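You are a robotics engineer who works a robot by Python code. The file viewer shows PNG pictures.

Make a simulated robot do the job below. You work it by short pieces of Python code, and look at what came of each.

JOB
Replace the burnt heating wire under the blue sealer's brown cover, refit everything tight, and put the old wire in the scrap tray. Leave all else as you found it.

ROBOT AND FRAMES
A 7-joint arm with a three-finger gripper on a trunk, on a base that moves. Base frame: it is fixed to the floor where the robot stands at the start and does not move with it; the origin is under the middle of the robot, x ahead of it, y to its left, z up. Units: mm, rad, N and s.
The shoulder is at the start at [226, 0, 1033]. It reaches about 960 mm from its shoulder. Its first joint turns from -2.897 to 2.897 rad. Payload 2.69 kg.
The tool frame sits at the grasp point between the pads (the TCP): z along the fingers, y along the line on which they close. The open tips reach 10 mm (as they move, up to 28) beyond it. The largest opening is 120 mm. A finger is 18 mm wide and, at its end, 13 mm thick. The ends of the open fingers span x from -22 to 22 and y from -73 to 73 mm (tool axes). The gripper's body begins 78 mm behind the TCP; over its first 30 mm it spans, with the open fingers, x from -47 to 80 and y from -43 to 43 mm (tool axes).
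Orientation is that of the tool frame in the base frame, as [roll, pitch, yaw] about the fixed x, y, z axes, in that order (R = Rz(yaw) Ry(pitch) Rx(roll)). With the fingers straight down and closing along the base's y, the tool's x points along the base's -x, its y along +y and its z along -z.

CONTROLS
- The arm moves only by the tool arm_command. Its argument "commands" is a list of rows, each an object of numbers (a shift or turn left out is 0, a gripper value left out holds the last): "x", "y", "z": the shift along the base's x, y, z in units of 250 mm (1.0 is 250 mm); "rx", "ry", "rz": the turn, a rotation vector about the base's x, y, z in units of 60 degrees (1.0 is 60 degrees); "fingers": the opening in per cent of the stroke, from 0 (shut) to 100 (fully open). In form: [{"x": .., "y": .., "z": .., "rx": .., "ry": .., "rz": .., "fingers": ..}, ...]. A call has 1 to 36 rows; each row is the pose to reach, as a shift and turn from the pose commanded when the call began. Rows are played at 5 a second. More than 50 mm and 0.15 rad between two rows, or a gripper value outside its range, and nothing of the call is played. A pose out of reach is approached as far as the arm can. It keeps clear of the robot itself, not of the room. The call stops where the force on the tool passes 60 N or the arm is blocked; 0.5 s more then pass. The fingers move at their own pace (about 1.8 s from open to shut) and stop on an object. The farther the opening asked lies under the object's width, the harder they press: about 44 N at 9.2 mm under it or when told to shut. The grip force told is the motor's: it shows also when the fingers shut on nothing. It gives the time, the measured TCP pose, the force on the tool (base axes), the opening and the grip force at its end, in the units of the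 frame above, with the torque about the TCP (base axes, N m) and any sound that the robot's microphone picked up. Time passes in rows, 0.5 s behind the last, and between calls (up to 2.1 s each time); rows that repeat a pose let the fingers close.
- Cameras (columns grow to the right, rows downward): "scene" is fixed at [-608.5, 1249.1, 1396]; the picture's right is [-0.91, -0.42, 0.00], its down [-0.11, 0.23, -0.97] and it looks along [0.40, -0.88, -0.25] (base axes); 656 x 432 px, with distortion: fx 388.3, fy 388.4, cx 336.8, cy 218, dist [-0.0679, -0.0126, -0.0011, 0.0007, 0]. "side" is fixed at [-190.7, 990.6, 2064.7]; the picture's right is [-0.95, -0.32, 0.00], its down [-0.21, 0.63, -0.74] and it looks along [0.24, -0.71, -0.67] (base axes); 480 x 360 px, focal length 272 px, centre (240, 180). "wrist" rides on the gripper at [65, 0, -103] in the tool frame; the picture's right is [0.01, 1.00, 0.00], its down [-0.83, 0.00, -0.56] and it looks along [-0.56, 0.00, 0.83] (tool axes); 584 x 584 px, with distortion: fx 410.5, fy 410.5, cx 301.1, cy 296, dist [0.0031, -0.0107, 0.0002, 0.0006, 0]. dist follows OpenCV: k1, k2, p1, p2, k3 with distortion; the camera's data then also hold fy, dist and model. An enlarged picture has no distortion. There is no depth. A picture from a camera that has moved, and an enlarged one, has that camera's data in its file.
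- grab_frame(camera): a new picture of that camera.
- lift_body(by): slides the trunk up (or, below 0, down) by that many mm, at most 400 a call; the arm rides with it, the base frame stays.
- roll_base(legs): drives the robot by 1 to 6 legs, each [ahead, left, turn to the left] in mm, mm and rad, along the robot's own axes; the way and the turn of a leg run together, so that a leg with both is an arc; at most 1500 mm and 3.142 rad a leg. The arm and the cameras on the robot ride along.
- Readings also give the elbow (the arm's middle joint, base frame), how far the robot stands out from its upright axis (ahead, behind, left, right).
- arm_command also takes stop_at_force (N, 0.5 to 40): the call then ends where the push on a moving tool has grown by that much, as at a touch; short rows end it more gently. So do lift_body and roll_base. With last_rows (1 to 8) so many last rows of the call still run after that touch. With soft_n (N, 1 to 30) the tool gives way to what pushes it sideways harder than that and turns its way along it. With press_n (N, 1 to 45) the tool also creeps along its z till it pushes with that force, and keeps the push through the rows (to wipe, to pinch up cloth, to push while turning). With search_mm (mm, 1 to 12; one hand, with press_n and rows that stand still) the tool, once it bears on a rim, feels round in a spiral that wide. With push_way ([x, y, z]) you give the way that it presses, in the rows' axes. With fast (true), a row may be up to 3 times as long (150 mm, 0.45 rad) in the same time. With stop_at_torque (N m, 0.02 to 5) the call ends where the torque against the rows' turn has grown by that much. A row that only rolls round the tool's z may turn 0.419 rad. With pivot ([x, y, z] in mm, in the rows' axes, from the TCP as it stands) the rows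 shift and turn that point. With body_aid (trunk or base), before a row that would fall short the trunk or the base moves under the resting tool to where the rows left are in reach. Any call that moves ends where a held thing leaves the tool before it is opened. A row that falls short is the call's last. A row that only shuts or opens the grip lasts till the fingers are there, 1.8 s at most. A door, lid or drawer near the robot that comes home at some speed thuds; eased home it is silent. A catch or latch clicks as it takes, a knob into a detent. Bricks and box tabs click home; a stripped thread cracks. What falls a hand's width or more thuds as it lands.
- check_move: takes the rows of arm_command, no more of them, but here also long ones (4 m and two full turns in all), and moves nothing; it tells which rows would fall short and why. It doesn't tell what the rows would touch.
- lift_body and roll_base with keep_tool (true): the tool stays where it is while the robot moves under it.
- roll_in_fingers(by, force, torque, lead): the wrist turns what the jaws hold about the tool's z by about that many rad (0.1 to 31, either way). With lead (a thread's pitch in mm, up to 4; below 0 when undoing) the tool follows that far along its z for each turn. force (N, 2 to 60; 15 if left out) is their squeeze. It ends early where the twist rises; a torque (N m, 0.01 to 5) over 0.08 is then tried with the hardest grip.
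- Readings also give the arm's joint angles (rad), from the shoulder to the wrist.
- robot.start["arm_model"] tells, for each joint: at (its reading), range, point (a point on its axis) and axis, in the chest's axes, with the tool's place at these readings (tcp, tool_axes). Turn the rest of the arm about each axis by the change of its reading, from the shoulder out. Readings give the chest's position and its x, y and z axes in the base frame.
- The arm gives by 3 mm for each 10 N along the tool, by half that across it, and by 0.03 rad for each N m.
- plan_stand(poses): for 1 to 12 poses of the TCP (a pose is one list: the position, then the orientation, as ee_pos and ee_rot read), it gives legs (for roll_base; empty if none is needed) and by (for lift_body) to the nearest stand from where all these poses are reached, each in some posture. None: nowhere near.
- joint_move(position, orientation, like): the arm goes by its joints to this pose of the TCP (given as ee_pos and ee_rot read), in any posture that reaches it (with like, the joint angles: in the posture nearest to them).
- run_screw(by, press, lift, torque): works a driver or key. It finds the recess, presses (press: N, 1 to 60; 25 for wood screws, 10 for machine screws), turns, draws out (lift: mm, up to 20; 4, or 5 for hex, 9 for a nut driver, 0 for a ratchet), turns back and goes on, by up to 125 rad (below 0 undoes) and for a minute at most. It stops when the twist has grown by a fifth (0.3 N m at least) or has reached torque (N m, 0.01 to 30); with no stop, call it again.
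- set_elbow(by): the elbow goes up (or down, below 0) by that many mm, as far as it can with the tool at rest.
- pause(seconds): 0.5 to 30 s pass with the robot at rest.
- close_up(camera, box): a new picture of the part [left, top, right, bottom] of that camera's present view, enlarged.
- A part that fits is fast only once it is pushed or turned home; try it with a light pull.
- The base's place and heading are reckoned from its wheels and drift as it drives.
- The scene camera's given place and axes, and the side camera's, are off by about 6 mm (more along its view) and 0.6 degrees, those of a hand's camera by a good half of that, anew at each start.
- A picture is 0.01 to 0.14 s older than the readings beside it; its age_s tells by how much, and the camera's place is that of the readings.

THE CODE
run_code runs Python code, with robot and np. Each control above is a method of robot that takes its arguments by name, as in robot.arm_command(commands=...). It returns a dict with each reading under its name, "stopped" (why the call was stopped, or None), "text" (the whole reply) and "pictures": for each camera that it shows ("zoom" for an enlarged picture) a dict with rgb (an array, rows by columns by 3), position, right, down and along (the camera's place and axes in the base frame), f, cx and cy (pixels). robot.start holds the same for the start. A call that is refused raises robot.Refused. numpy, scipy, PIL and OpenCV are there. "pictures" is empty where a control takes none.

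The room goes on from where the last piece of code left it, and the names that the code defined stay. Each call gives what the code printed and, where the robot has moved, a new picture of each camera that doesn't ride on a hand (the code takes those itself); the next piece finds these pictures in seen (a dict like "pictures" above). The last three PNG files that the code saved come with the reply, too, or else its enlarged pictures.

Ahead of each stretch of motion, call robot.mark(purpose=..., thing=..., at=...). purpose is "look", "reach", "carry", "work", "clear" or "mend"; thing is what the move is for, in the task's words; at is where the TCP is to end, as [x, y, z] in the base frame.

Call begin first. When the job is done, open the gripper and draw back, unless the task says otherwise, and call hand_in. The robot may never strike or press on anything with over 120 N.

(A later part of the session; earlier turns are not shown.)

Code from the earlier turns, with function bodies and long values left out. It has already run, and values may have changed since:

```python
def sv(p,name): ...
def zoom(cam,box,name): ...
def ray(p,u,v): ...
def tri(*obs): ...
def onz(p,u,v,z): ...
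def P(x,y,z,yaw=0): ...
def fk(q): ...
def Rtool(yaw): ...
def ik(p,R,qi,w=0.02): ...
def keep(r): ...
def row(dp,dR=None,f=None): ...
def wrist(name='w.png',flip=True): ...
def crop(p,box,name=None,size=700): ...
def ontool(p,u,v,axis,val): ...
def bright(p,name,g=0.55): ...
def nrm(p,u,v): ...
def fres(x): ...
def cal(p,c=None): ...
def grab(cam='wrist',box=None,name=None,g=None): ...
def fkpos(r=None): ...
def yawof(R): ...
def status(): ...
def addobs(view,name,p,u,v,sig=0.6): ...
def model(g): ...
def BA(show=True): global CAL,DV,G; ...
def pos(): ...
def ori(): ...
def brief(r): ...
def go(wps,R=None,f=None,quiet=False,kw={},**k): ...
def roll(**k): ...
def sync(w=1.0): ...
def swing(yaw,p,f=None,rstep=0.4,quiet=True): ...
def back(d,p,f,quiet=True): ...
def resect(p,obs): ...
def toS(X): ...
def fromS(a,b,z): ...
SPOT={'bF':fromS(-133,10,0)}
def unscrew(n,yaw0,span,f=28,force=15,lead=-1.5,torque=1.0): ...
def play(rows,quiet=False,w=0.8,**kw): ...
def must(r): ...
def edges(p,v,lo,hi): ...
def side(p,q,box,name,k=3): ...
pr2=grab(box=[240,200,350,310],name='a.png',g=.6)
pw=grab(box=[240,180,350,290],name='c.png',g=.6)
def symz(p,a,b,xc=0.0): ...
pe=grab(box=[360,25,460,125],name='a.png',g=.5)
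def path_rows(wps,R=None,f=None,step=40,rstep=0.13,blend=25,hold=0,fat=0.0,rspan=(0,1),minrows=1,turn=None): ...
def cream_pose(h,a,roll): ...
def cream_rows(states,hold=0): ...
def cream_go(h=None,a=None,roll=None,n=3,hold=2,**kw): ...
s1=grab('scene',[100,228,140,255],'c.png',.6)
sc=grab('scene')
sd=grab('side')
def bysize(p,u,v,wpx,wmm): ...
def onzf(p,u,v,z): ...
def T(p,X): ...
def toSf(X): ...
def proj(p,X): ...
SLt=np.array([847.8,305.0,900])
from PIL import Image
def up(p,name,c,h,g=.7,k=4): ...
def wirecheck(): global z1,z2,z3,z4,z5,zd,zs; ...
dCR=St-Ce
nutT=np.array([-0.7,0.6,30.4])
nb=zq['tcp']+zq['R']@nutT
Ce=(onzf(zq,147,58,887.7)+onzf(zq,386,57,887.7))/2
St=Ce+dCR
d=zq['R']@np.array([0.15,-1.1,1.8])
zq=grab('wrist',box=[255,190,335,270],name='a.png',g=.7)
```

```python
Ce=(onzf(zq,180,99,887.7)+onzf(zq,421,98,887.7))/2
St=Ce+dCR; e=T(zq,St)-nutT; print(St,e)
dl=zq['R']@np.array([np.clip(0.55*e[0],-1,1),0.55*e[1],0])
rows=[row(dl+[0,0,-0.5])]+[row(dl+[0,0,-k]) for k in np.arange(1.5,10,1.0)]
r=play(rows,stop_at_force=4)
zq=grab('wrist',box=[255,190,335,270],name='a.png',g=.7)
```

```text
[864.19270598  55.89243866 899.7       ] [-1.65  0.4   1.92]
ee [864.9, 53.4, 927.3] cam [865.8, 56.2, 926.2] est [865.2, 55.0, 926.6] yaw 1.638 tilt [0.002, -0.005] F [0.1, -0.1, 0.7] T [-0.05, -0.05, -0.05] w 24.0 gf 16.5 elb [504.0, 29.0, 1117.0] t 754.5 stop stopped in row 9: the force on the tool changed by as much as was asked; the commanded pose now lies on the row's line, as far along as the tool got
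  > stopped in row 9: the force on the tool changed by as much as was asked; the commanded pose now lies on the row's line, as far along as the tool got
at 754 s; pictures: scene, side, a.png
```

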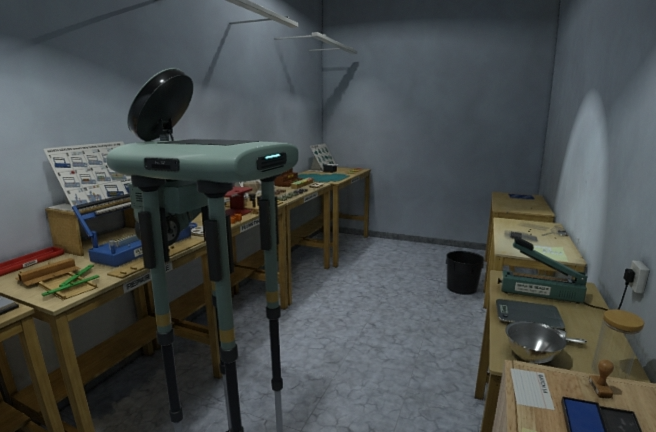

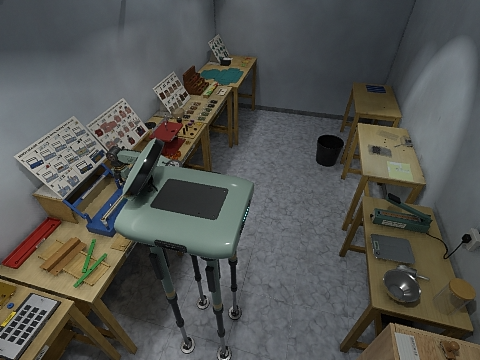

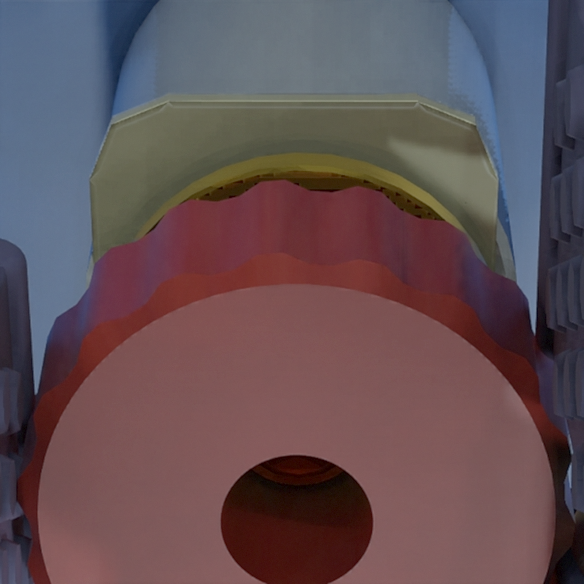

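```python
zb=grab('scene',box=[40,138,135,208],name='a.png',g=.9)
zb2=grab('side',box=[10,132,110,207],name='b.png',g=.9)
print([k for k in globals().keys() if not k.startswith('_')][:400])
```

```text
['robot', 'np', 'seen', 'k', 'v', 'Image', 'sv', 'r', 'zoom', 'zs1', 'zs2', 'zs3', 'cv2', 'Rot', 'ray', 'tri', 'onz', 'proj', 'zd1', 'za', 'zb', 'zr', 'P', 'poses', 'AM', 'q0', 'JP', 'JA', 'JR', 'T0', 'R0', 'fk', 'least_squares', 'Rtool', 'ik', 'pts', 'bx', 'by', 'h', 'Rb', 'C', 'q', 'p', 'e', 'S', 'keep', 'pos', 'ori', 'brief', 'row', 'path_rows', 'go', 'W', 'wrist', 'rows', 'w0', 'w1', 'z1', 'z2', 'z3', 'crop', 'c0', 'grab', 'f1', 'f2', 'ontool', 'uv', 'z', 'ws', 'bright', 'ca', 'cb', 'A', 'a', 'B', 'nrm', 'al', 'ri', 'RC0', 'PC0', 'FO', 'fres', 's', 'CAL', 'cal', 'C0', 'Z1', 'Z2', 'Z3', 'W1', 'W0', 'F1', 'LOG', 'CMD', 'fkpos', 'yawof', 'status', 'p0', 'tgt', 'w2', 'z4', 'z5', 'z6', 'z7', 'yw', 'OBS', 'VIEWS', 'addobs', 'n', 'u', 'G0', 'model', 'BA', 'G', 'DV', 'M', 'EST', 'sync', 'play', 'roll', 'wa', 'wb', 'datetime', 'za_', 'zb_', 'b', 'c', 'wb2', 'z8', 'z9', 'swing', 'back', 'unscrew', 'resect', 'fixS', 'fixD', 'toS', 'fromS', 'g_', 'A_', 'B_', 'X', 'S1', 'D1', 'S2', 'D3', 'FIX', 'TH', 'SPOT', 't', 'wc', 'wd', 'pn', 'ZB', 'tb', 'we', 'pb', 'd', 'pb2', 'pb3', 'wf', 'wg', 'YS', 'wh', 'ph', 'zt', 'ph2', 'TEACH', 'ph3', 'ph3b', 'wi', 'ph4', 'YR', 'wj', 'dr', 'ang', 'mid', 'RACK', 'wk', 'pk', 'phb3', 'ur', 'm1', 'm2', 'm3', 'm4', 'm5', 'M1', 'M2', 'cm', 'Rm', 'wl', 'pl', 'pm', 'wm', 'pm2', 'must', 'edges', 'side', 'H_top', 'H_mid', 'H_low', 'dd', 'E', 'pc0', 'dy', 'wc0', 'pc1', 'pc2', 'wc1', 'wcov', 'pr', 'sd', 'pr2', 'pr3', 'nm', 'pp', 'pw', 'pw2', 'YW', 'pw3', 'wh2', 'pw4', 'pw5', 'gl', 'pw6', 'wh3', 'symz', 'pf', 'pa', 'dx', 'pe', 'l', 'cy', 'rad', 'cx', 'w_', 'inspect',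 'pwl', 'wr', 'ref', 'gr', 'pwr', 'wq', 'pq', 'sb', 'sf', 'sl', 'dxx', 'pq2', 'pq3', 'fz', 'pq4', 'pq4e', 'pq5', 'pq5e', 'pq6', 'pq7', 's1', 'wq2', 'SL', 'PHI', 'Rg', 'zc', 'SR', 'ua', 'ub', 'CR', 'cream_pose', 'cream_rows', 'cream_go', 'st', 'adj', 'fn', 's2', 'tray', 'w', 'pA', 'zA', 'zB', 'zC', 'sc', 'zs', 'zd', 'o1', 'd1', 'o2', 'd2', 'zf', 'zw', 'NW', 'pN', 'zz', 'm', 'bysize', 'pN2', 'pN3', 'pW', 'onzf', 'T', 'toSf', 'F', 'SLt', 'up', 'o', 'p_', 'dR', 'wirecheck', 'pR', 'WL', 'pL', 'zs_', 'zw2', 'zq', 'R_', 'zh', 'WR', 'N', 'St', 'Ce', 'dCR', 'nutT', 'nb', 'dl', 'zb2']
at 754 s; pictures: a.png, b.png
```

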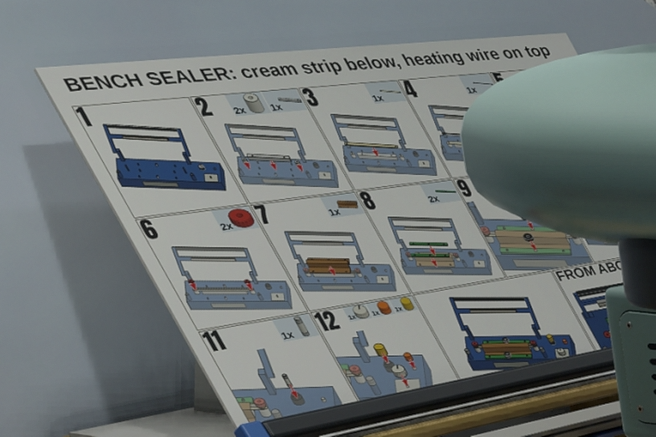

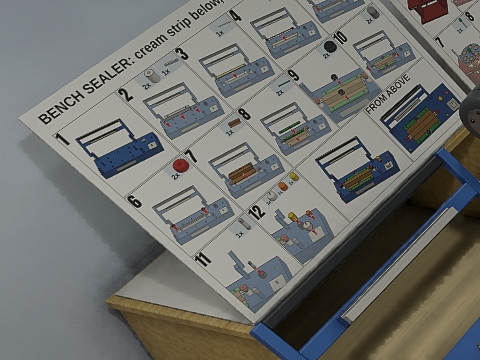

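```python
robot.mark(purpose='work',thing='screw the right red nut tight',at=[865,55,922])
r=roll(by=31,force=15,torque=0.5,lead=1.0)
print(r['text'])
zw=grab('wrist',box=[235,195,355,315],name='a.png',g=.7)
pL=grab('wrist',name='b.png',g=.7)
```

```text
ee [864.0, 53.8, 924.0] cam [865.1, 54.5, 924.4] est [864.6, 54.4, 924.4] yaw 0.575 tilt [-0.006, -0.001] F [-0.3, 0.8, -0.5] T [0.0, 0.01, -0.01] w 35.6 gf 0.1 elb [538.0, 21.0, 1010.0] t 814.5 stop None
  > mean force: [-0.03, 0.26, 0.03]
  > fingers rolled: 12.566
  > strokes: 8
clock: 814.5
ee_pos: [864.0, 53.8, 924.0]
ee_rot: [3.139, -0.005, -2.567]
contact_force: [-0.3, 0.8, -0.5]
mean force: [-0.03, 0.26, 0.03]
ft_torque: [0.0, 0.01, -0.01]
gripper_width: 35.6
gripper_force: 0.1
joint angles: [1.534, 1.489, -1.143, 1.689, 1.534, -2.012, -0.37]
elbow: [538.0, 21.4, 1009.9]
trunk travel left (down, up): [-597.0, 16.0]
robot x, y, heading: [241.7, 361.6, 0.076]
stands out: [648.0, 306.0, 306.0, 429.0]
chest position: [366.9, 369.7, 1024.8]
chest axes: [[0.9971, 0.0757, 0.0], [-0.0757, 0.9971, 0.0], [0.0, 0.0, 1.0]]
fingers rolled: 12.566
strokes: 8
at 815 s; pictures: scene, side, a.png, b.png
```

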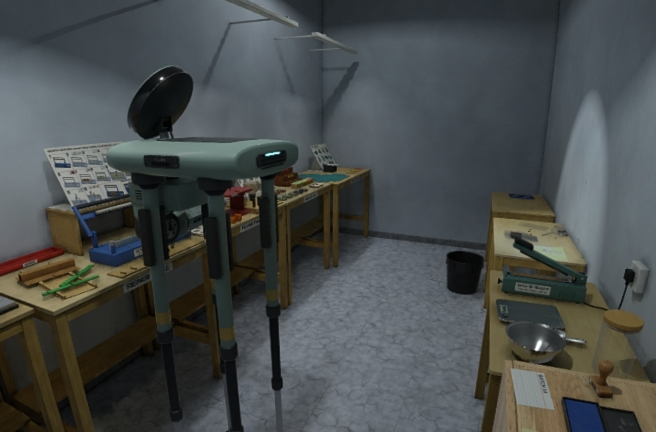

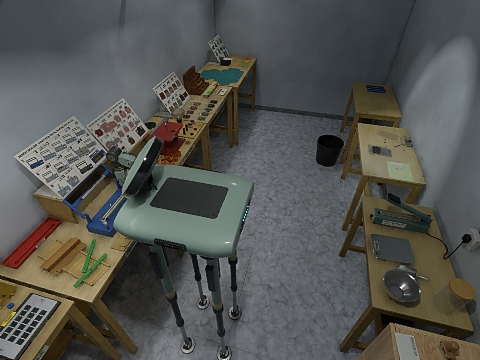

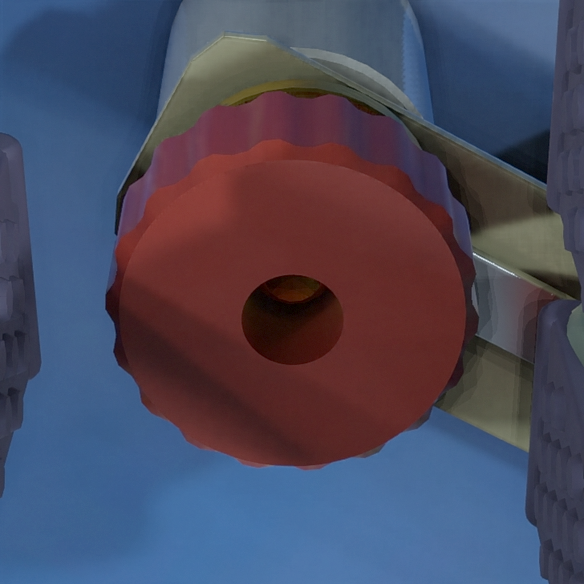

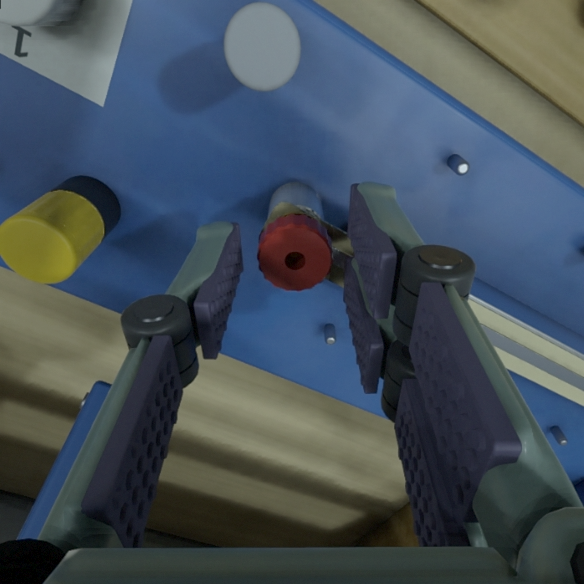

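```python
print(bysize(zw,292.5,319.5,344,22.95))
r=roll(by=20,force=15,torque=0.5,lead=1.0)
print(r['text'])
zw=grab('wrist',box=[235,195,355,315],name='a.png',g=.7)
```

```text
(array([864.82235464,  54.9541735 , 905.94337918]), array([-0.11,  0.46, 18.49]))
ee [864.2, 54.9, 920.3] cam [865.2, 55.0, 919.6] est [864.6, 55.1, 919.8] yaw 0.54 tilt [-0.002, -0.011] F [-0.7, -0.4, 1.3] T [-0.01, 0.01, 0.01] w 36.0 gf 0.1 elb [540.0, 22.0, 1000.0] t 867.1 stop the twist at the wrist rose to the torque asked for
  > mean force: [-0.14, 0.18, 0.13]
  > fingers rolled: 12.549
  > strokes: 7
  > stopped: the twist at the wrist rose to the torque asked for
clock: 867.1
ee_pos: [864.2, 54.9, 920.3]
ee_rot: [-3.133, -0.008, -2.601]
contact_force: [-0.7, -0.4, 1.3]
mean force: [-0.14, 0.18, 0.13]
ft_torque: [-0.01, 0.01, 0.01]
gripper_width: 36.0
gripper_force: 0.1
joint angles: [1.529, 1.457, -1.126, 1.705, 1.499, -2.03, -0.335]
elbow: [540.5, 22.3, 999.7]
trunk travel left (down, up): [-601.0, 12.0]
robot x, y, heading: [241.7, 361.6, 0.076]
stands out: [648.0, 306.0, 306.0, 428.0]
chest position: [366.9, 369.7, 1024.8]
chest axes: [[0.9971, 0.0757, 0.0], [-0.0757, 0.9971, 0.0], [0.0, 0.0, 1.0]]
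fingers rolled: 12.549
strokes: 7
stopped: the twist at the wrist rose to the torque asked for
at 867 s; pictures: scene, side, a.png
```

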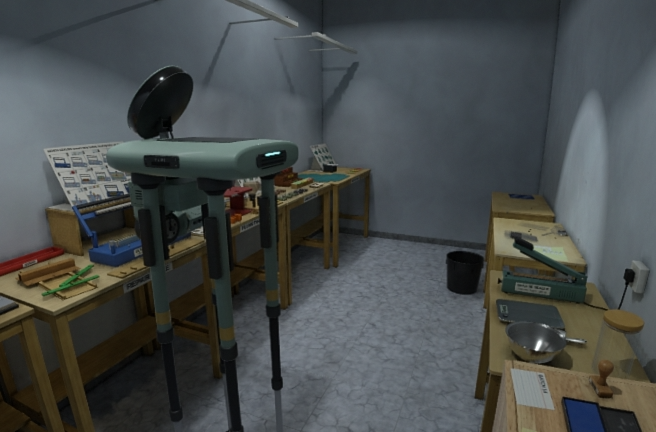

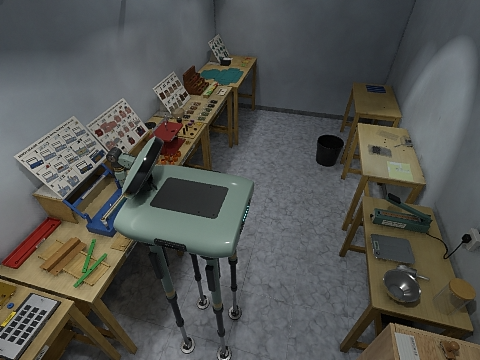

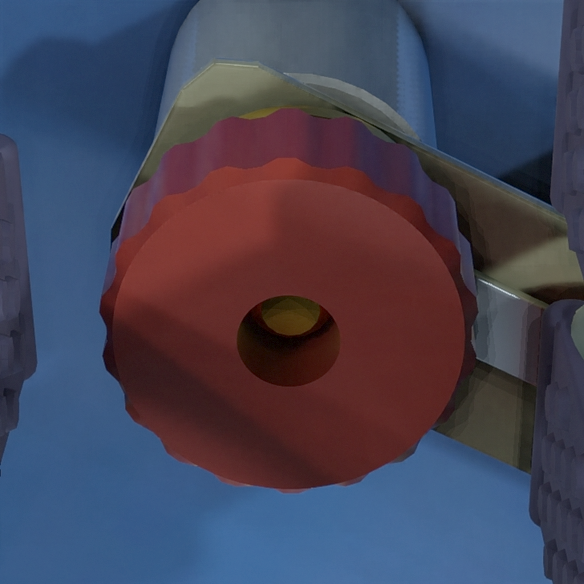

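```python
print(bysize(zw,288.5,341,352,22.95))
N=SPOT['rL']
robot.mark(purpose='reach',thing='left red nut',at=[719,240,839])
p0=pos()
rows=path_rows([p0+[0,0,45],np.r_[N[0]+0.9,N[1],960],np.r_[N[0]+0.9,N[1],858]],Rtool(1.637),f=31,step=32,blend=45,rspan=(0.1,0.8))
print(len(rows),robot.check_move(commands=rows)['text'])
r=play(rows)
pL=grab('wrist',name='a.png',g=.7)
zw=grab('wrist',box=[240,180,350,290],name='b.png',g=.8)
```

```text
(array([864.87306998,  54.89078104, 904.54894595]), array([ 0.2 ,  0.22, 15.05]))
16 every row is in reach
ee [720.0, 240.1, 858.2] cam [720.8, 241.3, 857.8] est [720.2, 240.7, 858.2] yaw 1.635 tilt [-0.003, 0.001] F [0.0, 0.8, 0.1] T [0.01, 0.04, -0.01] w 37.2 gf 0.1 elb [438.0, 15.0, 1067.0] t 870.7 stop None
at 871 s; pictures: scene, side, a.png, b.png
```

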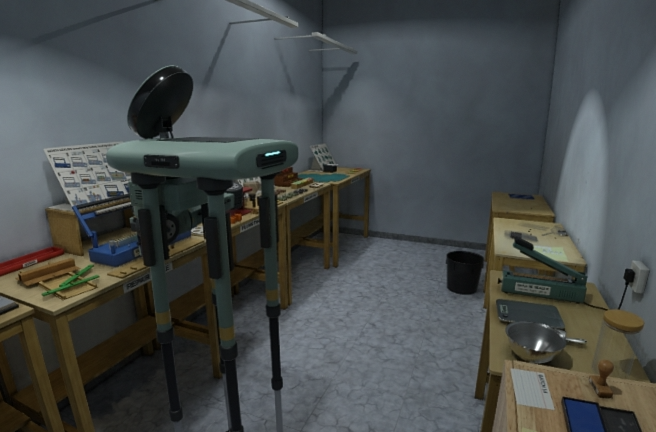

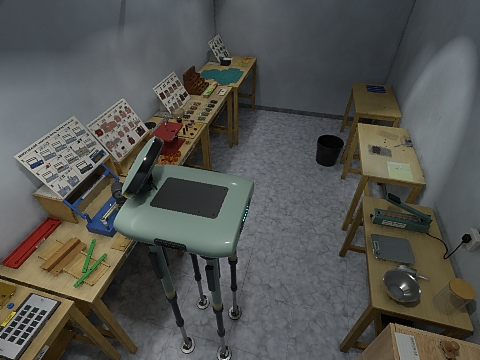

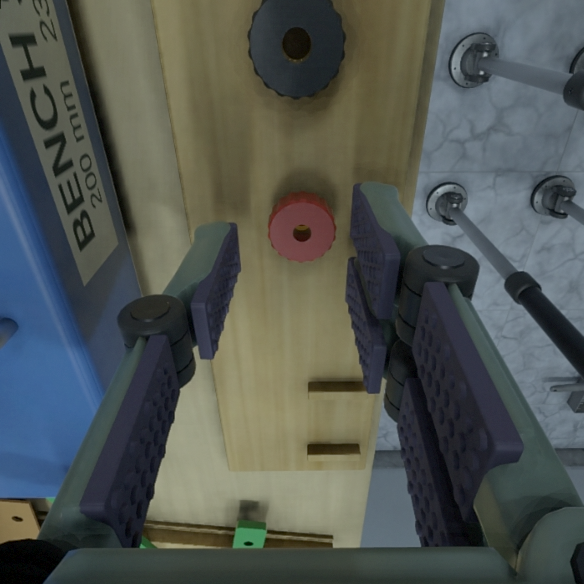

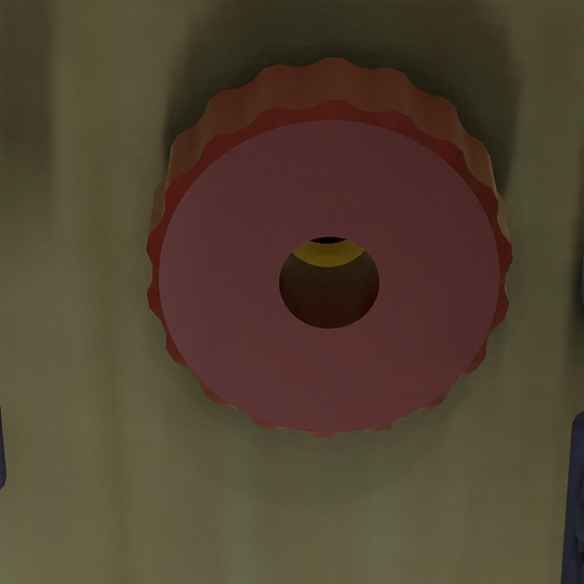

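```python
X,t=bysize(zw,329,282.5,340,22.95); print(X,t)
d=zw['R']@np.array([0.85*t[0],0.85*(t[1]-0.6),t[2]-18.2])
r=must(play([row(d*k) for k in (0.2,0.45,0.7,0.9,1,1)],stop_at_force=4))
r=must(play([row([0,0,0],None,16)]*3))
zw=grab('wrist',box=[235,195,355,315],name='a.png',g=.7)
if 22.5<r['gripper_width']<25.5 and r['gripper_force']>10:
    robot.mark(purpose='carry',thing='left red nut onto the left stud',at=[849,305,926])
    p0=pos()
    r=go([np.r_[p0[:2],965],[848.6,304.4,965],[848.6,304.4,957]],Rtool(1.637),step=26,blend=40,hold=1)
    zw2=grab('wrist',box=[235,175,375,315],name='b.png',g=.7)
    zq=grab('wrist',box=[255,160,335,240],name='c.png',g=.7)
```

```text
[717.93165504 239.80088857 821.71099289] [ 1.37  2.86 36.05]
ee [716.3, 239.4, 841.5] cam [714.9, 239.5, 839.8] est [716.3, 239.6, 840.6] yaw 1.636 tilt [-0.003, 0.001] F [0.5, 0.1, -0.1] T [0.02, -0.01, 0.03] w 37.2 gf 0.0 elb [429.0, 19.0, 1060.0] t 872.1 stop None
ee [716.3, 239.4, 841.5] cam [714.8, 239.5, 839.8] est [715.7, 239.5, 840.7] yaw 1.636 tilt [-0.003, 0.0] F [-0.1, 0.3, -0.1] T [-0.03, -0.01, 0.03] w 23.9 gf 17.0 elb [429.0, 19.0, 1060.0] t 873.3 stop None
  > mean force: [-0.05, 0.18, -0.02]
ee [850.1, 303.9, 954.2] cam [850.5, 304.9, 957.4] est [849.8, 304.5, 956.1] yaw 1.636 tilt [-0.001, 0.0] F [-0.1, 0.8, -0.7] T [0.04, -0.01, -0.01] w 23.9 gf 17.3 elb [585.0, 62.0, 1150.0] t 876.4 stop None
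at 876 s; pictures: scene, side, a.png, b.png, c.png
```

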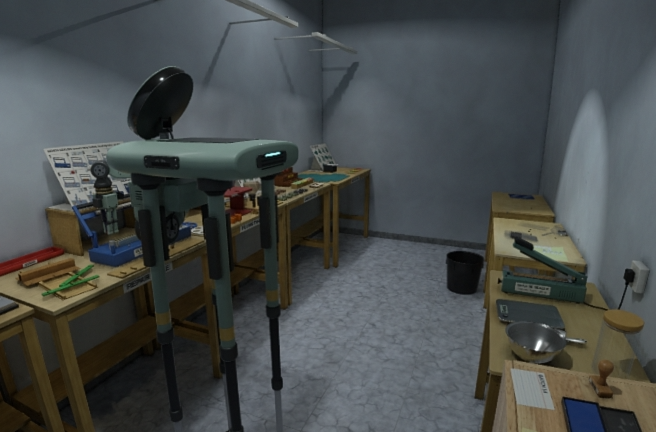

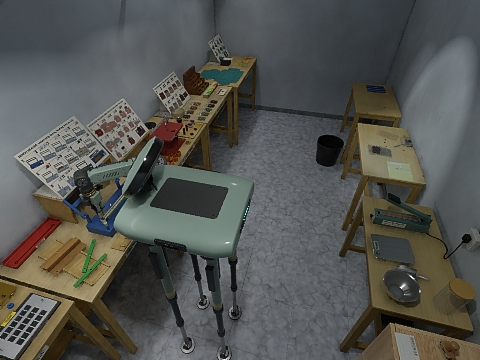

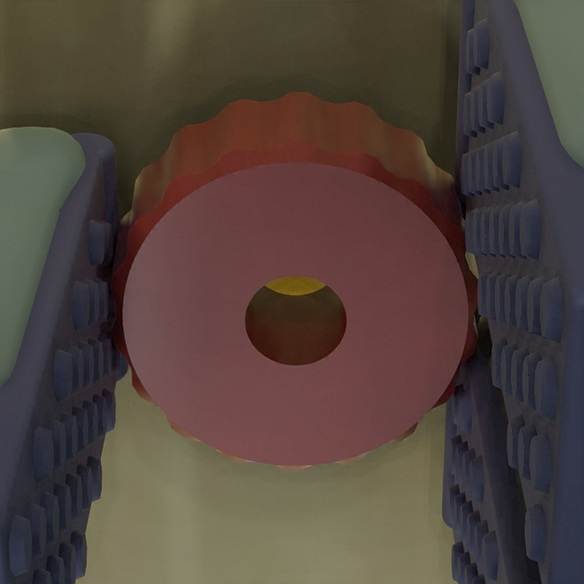

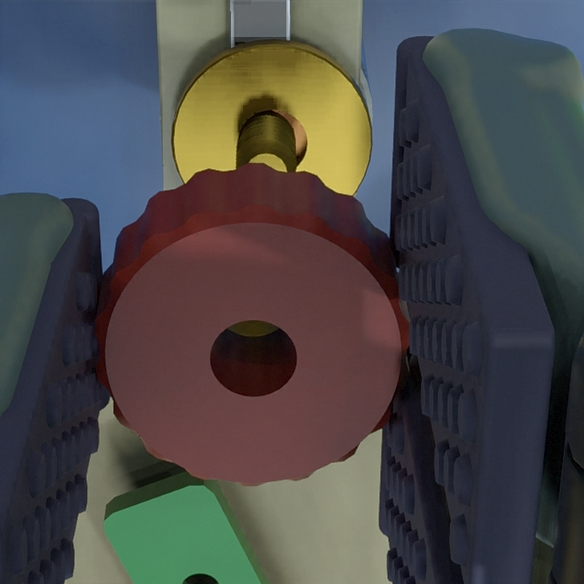

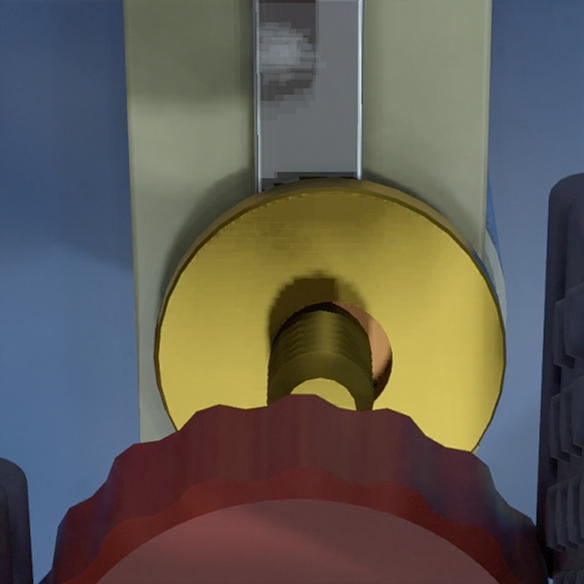

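```python
X,t=bysize(zw,296,320.5,345,22.95); print(t)
nutT=np.array([t[0],t[1],30.4])
St=onzf(zq,320,411,899.7)
Ce=(onzf(zq,257,192,889)+onzf(zq,361,178,889))/2; dCL=St-Ce
print(St,T(zq,St),dCL,'cream w',np.linalg.norm(onzf(zq,127,100,887.7)-onzf(zq,490,100,887.7)))
nb=zq['tcp']+zq['R']@nutT
d=St-nb; d[2]+=3.0; d[:2]*=0.8; print(d)
r=play([row(d*k) for k in (0.2,0.5,0.8,0.95,1,1)])
zq=grab('wrist',box=[255,190,335,270],name='a.png',g=.7)
```

```text
[ 0.03  0.7  18.11]
[848.61302521 306.07092245 899.7       ] [-1.31  1.76 57.67] [-1.17378079  9.11291669 10.7       ] cream w 20.459422732431435
[ -0.93602137   1.00240422 -24.27376967]
ee [849.3, 303.0, 932.8] cam [848.8, 306.3, 931.9] est [849.0, 304.7, 932.6] yaw 1.636 tilt [-0.001, 0.0] F [-0.3, -0.1, -0.4] T [0.0, 0.0, -0.01] w 23.9 gf 16.7 elb [587.0, 57.0, 1141.0] t 877.6 stop None
at 878 s; pictures: scene, side, a.png
```

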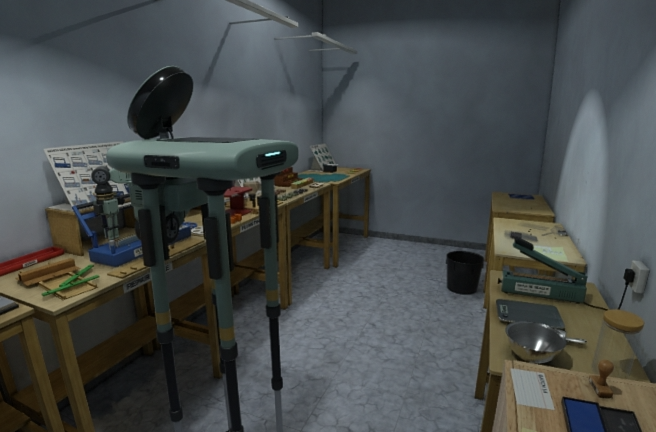

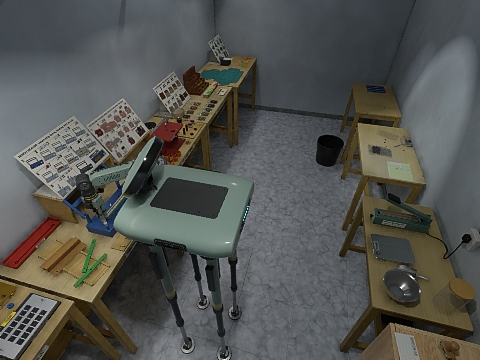

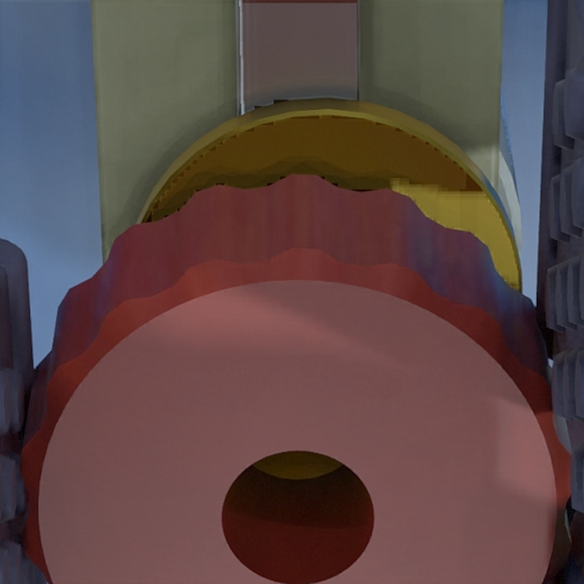

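```python
Ce=(onzf(zq,240,116,889)+onzf(zq,359,100,889))/2
St=Ce+dCL; e=T(zq,St)-nutT; print(St,e,'cream w',np.linalg.norm(onzf(zq,95,100,887.7)-onzf(zq,501,100,887.7)))
if np.hypot(*e[:2])<1.3:
    dl=zq['R']@np.array([0.6*e[0],0.6*e[1],0])
    rows=[row(dl+[0,0,-0.5])]+[row(dl+[0,0,-k]) for k in np.arange(1.5,10.6,1.0)]
    r=play(rows,stop_at_force=4)
    zq=grab('wrist',box=[255,190,335,270],name='a.png',g=.7)
```

```text
[847.48054667 306.01592252 899.7       ] [0.18 0.63 1.77] cream w 20.242145815069726
ee [849.5, 303.1, 926.5] cam [848.8, 304.5, 925.7] est [848.8, 303.6, 926.6] yaw 1.636 tilt [-0.002, 0.0] F [-0.4, -0.1, 1.0] T [0.0, 0.01, 0.02] w 23.9 gf 17.2 elb [588.0, 55.0, 1139.0] t 879.5 stop stopped in row 7: the force on the tool changed by as much as was asked; the commanded pose now lies on the row's line, as far along as the tool got
  > stopped in row 7: the force on the tool changed by as much as was asked; the commanded pose now lies on the row's line, as far along as the tool got
at 879 s; pictures: scene, side, a.png
```

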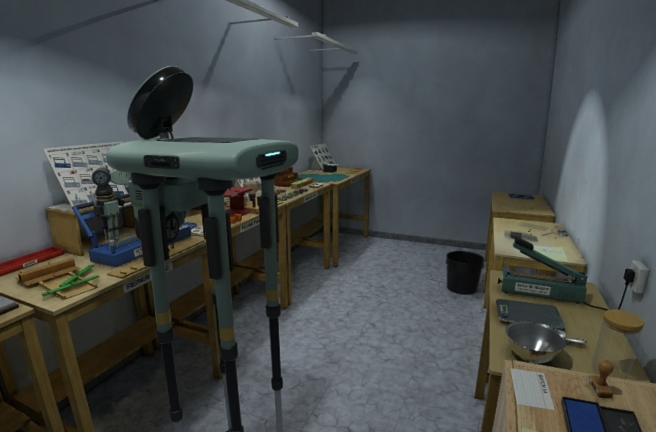

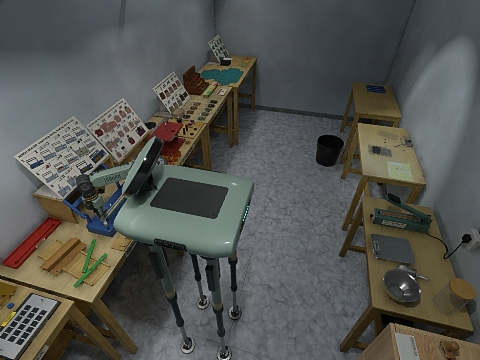

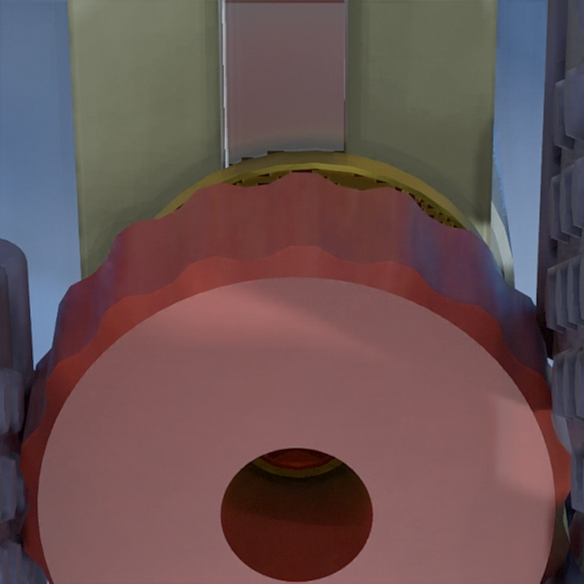

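```python
robot.mark(purpose='work',thing='screw the left red nut tight',at=[848,305,922])
r=roll(by=31,force=15,torque=0.5,lead=1.0)
zw=grab('wrist',box=[235,195,355,315],name='a.png',g=.7)
print(r['joint angles'])
```

```text
ee [847.8, 304.5, 925.0] cam [848.0, 305.2, 926.1] est [848.2, 304.8, 925.5] yaw 1.502 tilt [0.004, -0.007] F [0.4, -0.8, -0.1] T [-0.01, -0.03, 0.01] w 35.4 gf 0.0 elb [639.0, 58.0, 1003.0] t 941.5 stop it turns too hard, or the strokes slip, at about 0.46 N m
  > mean force: [0.09, -0.09, -0.12]
  > fingers rolled: 8.203
  > strokes: 8
  > stopped: it turns too hard, or the strokes slip, at about 0.46 N m
[1.241, 1.466, -1.108, 2.128, 1.724, -2.021, -0.529]
at 942 s; pictures: scene, side, a.png
```

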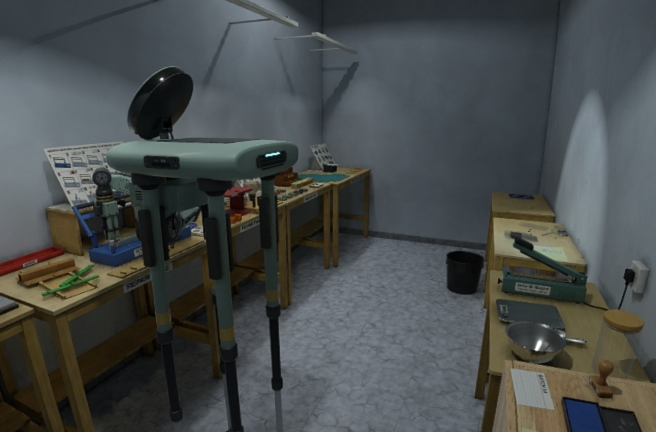

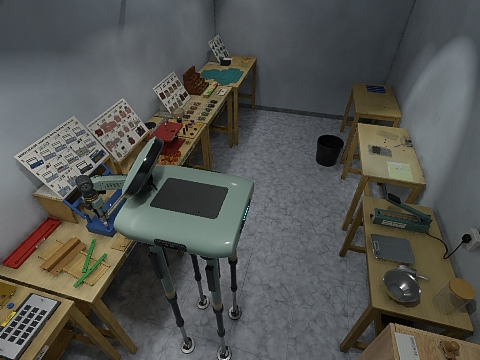

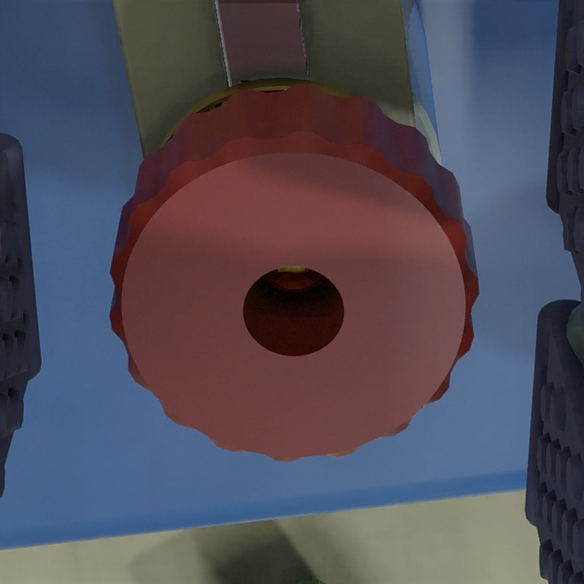

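```python
print(r['text'])
print(bysize(zw,294,311,342,22.95))
pL=grab('wrist',name='a.png',g=.7)
u,v=proj(sc,SLt); zs=grab('scene',box=[u-60,v-75,u+75,v+15],name='b.png',g=.6)
u,v=proj(sd,SLt); zd=grab('side',box=[u-50,v-55,u+50,v+20],name='c.png',g=.7)
```

```text
clock: 941.5
ee_pos: [847.8, 304.5, 925.0]
ee_rot: [-3.137, -0.009, -1.64]
contact_force: [0.4, -0.8, -0.1]
mean force: [0.09, -0.09, -0.12]
ft_torque: [-0.01, -0.03, 0.01]
gripper_width: 35.4
gripper_force: 0.0
joint angles: [1.241, 1.466, -1.108, 2.128, 1.724, -2.021, -0.529]
elbow: [639.0, 58.4, 1003.3]
trunk travel left (down, up): [-600.0, 14.0]
robot x, y, heading: [241.7, 361.6, 0.076]
stands out: [652.0, 306.0, 306.0, 405.0]
chest position: [367.5, 369.8, 1022.2]
chest axes: [[0.9971, 0.0757, 0.0], [-0.0757, 0.9971, 0.0], [0.0, 0.0, 1.0]]
fingers rolled: 8.203
strokes: 8
stopped: it turns too hard, or the strokes slip, at about 0.46 N m
(array([847.48521307, 305.12610261, 906.57325582]), array([-1.000e-02,  5.600e-01,  1.949e+01]))
at 942 s; pictures: a.png, b.png, c.png
```

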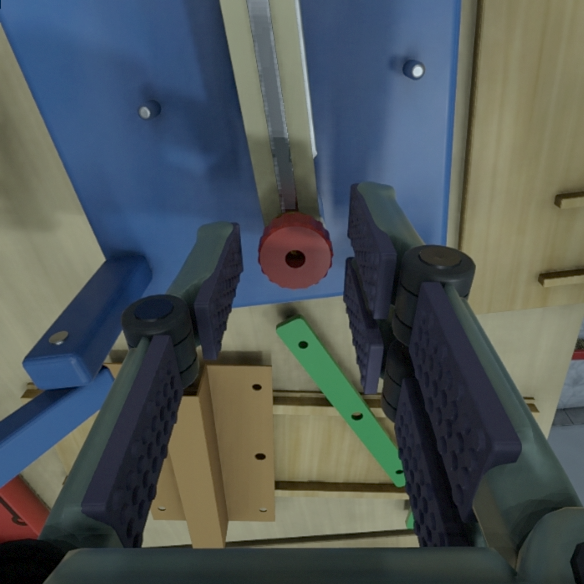

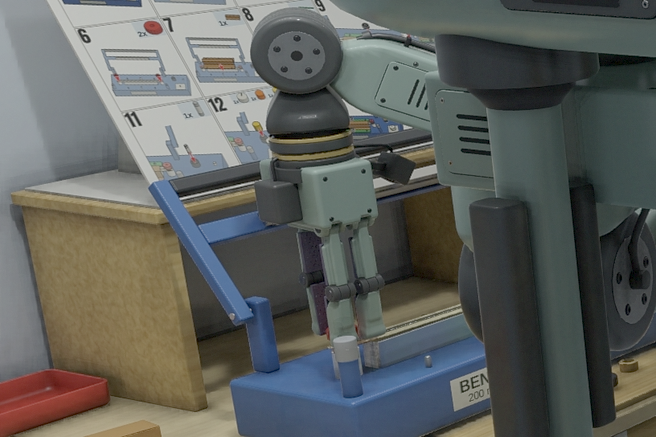

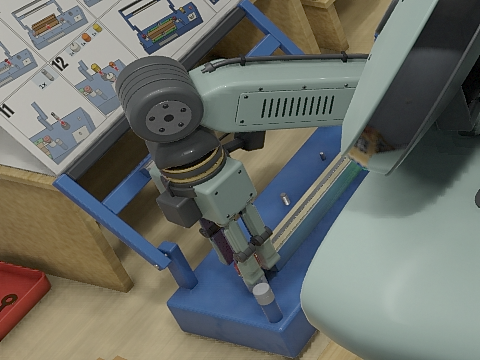

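```python
robot.mark(purpose='mend',thing='left red nut that stopped early',at=pos().round().tolist())
r=must(play([row([0,0,0],None,16)]*3))
zt0=grab('wrist',box=[235,195,355,315],name='a.png',g=.7)
rows=[row([0,0,-0.16*a],[0,0,-a],16) for a in np.arange(0.08,1.25,0.08)]
r=play(rows,stop_at_torque=0.12)
print(r['joint angles'])
zt1=grab('wrist',box=[235,195,355,315],name='b.png',g=.7)
```

```text
ee [847.8, 304.4, 925.0] cam [847.9, 305.2, 926.2] est [848.2, 304.7, 925.7] yaw 1.502 tilt [0.004, -0.007] F [-0.1, 0.5, 0.5] T [0.02, 0.02, -0.13] w 23.8 gf 17.2 elb [639.0, 58.0, 1003.0] t 942.7 stop None
  > mean force: [0.29, -0.15, 0.39]
ee [847.8, 304.4, 924.8] cam [847.8, 305.2, 925.9] est [848.0, 304.4, 925.2] yaw 1.462 tilt [0.004, -0.007] F [2.1, 1.5, -0.3] T [0.04, 0.08, -0.08] w 23.8 gf 17.2 elb [632.0, 58.0, 1013.0] t 943.6 stop stopped in row 2: the torque grew by the amount asked; the commanded pose is now the measured one
  > stopped in row 2: the torque grew by the amount asked; the commanded pose is now the measured one
[1.255, 1.513, -1.121, 2.119, 1.758, -1.988, -0.496]
at 944 s; pictures: scene, side, a.png, b.png
```

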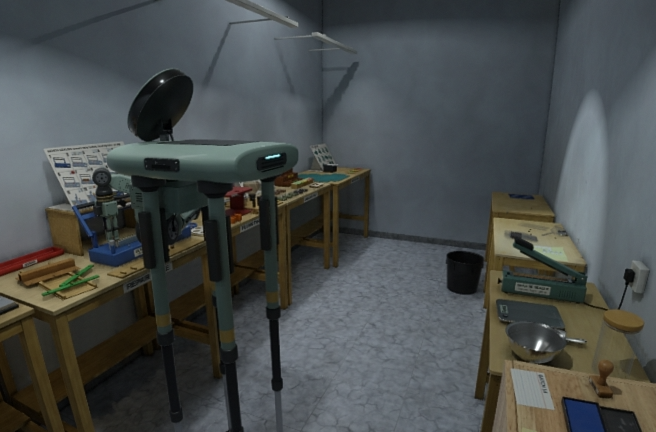

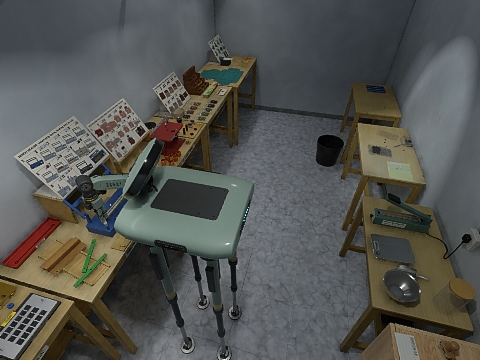

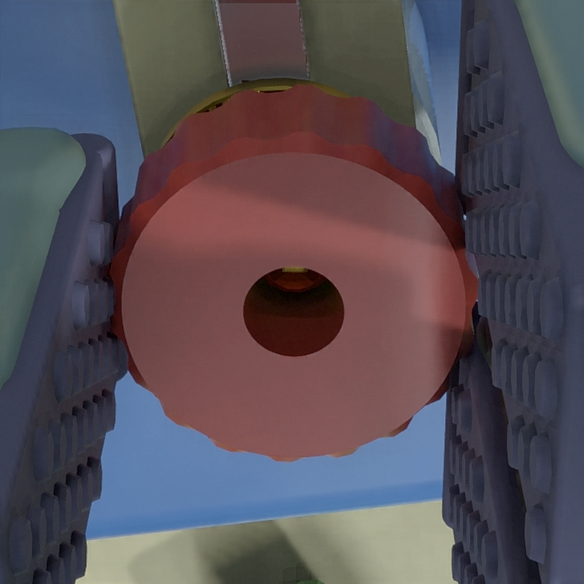

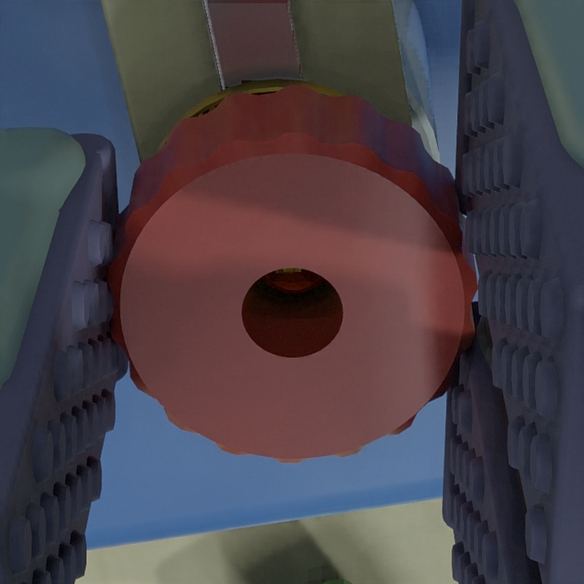

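```python
cands=[]
for k_,v_ in list(globals().items()):
    if isinstance(v_,dict) and 'rgb' in v_ and 'position' in v_:
        try:
            uv=proj(v_,[847.8,305,890]); H,W_=v_['rgb'].shape[:2]
            dep=(np.array([847.8,305,890])-v_['position'])@np.array(v_['along'])
            if dep>0 and 0<uv[0]<W_ and 0<uv[1]<H: cands.append((k_,np.round(v_['position']).tolist(),round(v_['f']/dep,2),uv.round().tolist()))
        except Exception as e: pass
for c_ in cands: print(c_)
```

```text
('zs1', [-608.0, 1249.0, 1396.0], np.float64(1.39), [159.0, 187.0])
('zs3', [-191.0, 991.0, 2065.0], np.float64(0.68), [385.0, 57.0])
('zd1', [-191.0, 991.0, 2065.0], np.float64(0.81), [158.0, 247.0])
('za', [-608.0, 1249.0, 1396.0], np.float64(0.6), [317.0, 296.0])
('zr', [-608.0, 1249.0, 1396.0], np.float64(0.28), [76.0, 224.0])
('w1', [700.0, 185.0, 1110.0], np.float64(1.52), [467.0, 307.0])
('z1', [860.0, 117.0, 1031.0], np.float64(10.82), [321.0, 186.0])
('f2', [700.0, 185.0, 1110.0], np.float64(3.86), [400.0, 348.0])
('z', [-191.0, 991.0, 2065.0], np.float64(0.65), [366.0, 108.0])
('W1', [701.0, 187.0, 1106.0], np.float64(1.54), [467.0, 310.0])
('z5', [860.0, 117.0, 1015.0], np.float64(14.39), [300.0, 247.0])
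('A_', [-615.0, 1266.0, 1399.0], np.float64(2.39), [484.0, 540.0])
('B_', [-194.0, 994.0, 2070.0], np.float64(2.03), [515.0, 735.0])
('S1', [-615.0, 1266.0, 1399.0], np.float64(1.38), [168.0, 161.0])
('D1', [-194.0, 994.0, 2070.0], np.float64(0.81), [164.0, 244.0])
('D3', [-194.0, 994.0, 2070.0], np.float64(0.68), [391.0, 54.0])
('pb2', [838.0, 232.0, 1020.0], np.float64(23.15), [333.0, 156.0])
('wh', [850.0, 241.0, 1030.0], np.float64(2.7), [293.0, 230.0])
('wi', [905.0, 119.0, 1008.0], np.float64(2.01), [390.0, 478.0])
('m1', [-608.0, 1249.0, 1396.0], np.float64(1.36), [555.0, 91.0])
('m2', [-191.0, 991.0, 2065.0], np.float64(0.81), [293.0, 22.0])
('M1', [-615.0, 1266.0, 1399.0], np.float64(1.34), [564.0, 66.0])
('M2', [-194.0, 994.0, 2070.0], np.float64(0.81), [299.0, 19.0])
('wc0', [859.0, 115.0, 996.0], np.float64(2.12), [296.0, 507.0])
('pc1', [859.0, 115.0, 996.0], np.float64(10.32), [272.0, 471.0])
('wc1', [859.0, 114.0, 1017.0], np.float64(1.94), [297.0, 468.0])
('sd', [-191.0, 991.0, 2065.0], np.float64(0.18), [102.0, 220.0])
('pr2', [782.0, 311.0, 1022.0], np.float64(14.93), [310.0, 219.0])
('pw', [850.0, 241.0, 1030.0], np.float64(14.31), [280.0, 265.0])
('pw2', [850.0, 241.0, 1030.0], np.float64(22.47), [273.0, 333.0])
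('pw3', [912.0, 308.0, 1023.0], np.float64(14.96), [292.0, 248.0])
('wh2', [912.0, 308.0, 1023.0], np.float64(2.82), [295.0, 237.0])
('pw4', [912.0, 307.0, 1014.0], np.float64(15.67), [289.0, 268.0])
('pw5', [912.0, 307.0, 1014.0], np.float64(15.67), [292.0, 269.0])
('pw6', [914.0, 308.0, 1034.0], np.float64(10.2), [219.0, 346.0])
('wh3', [860.0, 341.0, 1049.0], np.float64(2.92), [402.0, 73.0])
('pe', [860.0, 341.0, 1049.0], np.float64(16.94), [244.0, 282.0])
('wq', [859.0, 118.0, 1033.0], np.float64(1.84), [302.0, 435.0])
('pq4e', [859.0, 114.0, 1012.0], np.float64(12.76), [269.0, 224.0])
('pq5e', [859.0, 114.0, 1014.0], np.float64(12.7), [258.0, 205.0])
('s1', [-608.0, 1249.0, 1396.0], np.float64(3.42), [185.0, 288.0])
('wq2', [859.0, 114.0, 1012.0], np.float64(1.97), [296.0, 474.0])
('sc', [-608.0, 1249.0, 1396.0], np.float64(0.25), [104.0, 247.0])
('zs', [-608.0, 1249.0, 1396.0], np.float64(1.11), [337.0, 365.0])
('zd', [-191.0, 991.0, 2065.0], np.float64(0.86), [243.0, 273.0])
('zw', [841.0, 241.0, 1025.0], np.float64(13.52), [292.0, 203.0])
('pW', [860.0, 117.0, 1031.0], np.float64(1.85), [301.0, 442.0])
('p_', [-608.0, 1249.0, 1396.0], np.float64(3.11), [389.0, 247.0])
('pR', [860.0, 117.0, 1015.0], np.float64(1.97), [297.0, 469.0])
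('pL', [841.0, 241.0, 1025.0], np.float64(2.78), [295.0, 237.0])
('zs_', [800.0, 275.0, 1049.0], np.float64(23.15), [328.0, 273.0])
('zw2', [853.0, 240.0, 1056.0], np.float64(9.84), [275.0, 125.0])
('zq', [851.0, 240.0, 1024.0], np.float64(20.26), [303.0, 355.0])
('zt0', [842.0, 241.0, 1025.0], np.float64(13.51), [292.0, 202.0])
('zt1', [839.0, 242.0, 1025.0], np.float64(13.53), [289.0, 204.0])
at 944 s; pictures: none, as the robot has not moved
```

```python
zb=grab('wrist',box=[255,200,335,280])
zb2=grab('wrist',box=[280,243,310,273])
im=np.vstack([np.hstack([pr2['rgb'],pw['rgb']]),np.hstack([zb['rgb'],zb2['rgb']])])
Image.fromarray((255*(im/255.)**.6).astype(np.uint8)).save('a.png')
bright(s1,'b.png',.7)
bright(pe,'c.png',.7)
print(pr2['tcp'],pr2['f'],pw['tcp'],pw['f'])
```

```text
[846.9603307  303.38576638 923.42579764] 2179.0 [847.29887247 305.2292731  931.50255447] 2179.0
at 944 s; pictures: a.png, b.png, c.png
```

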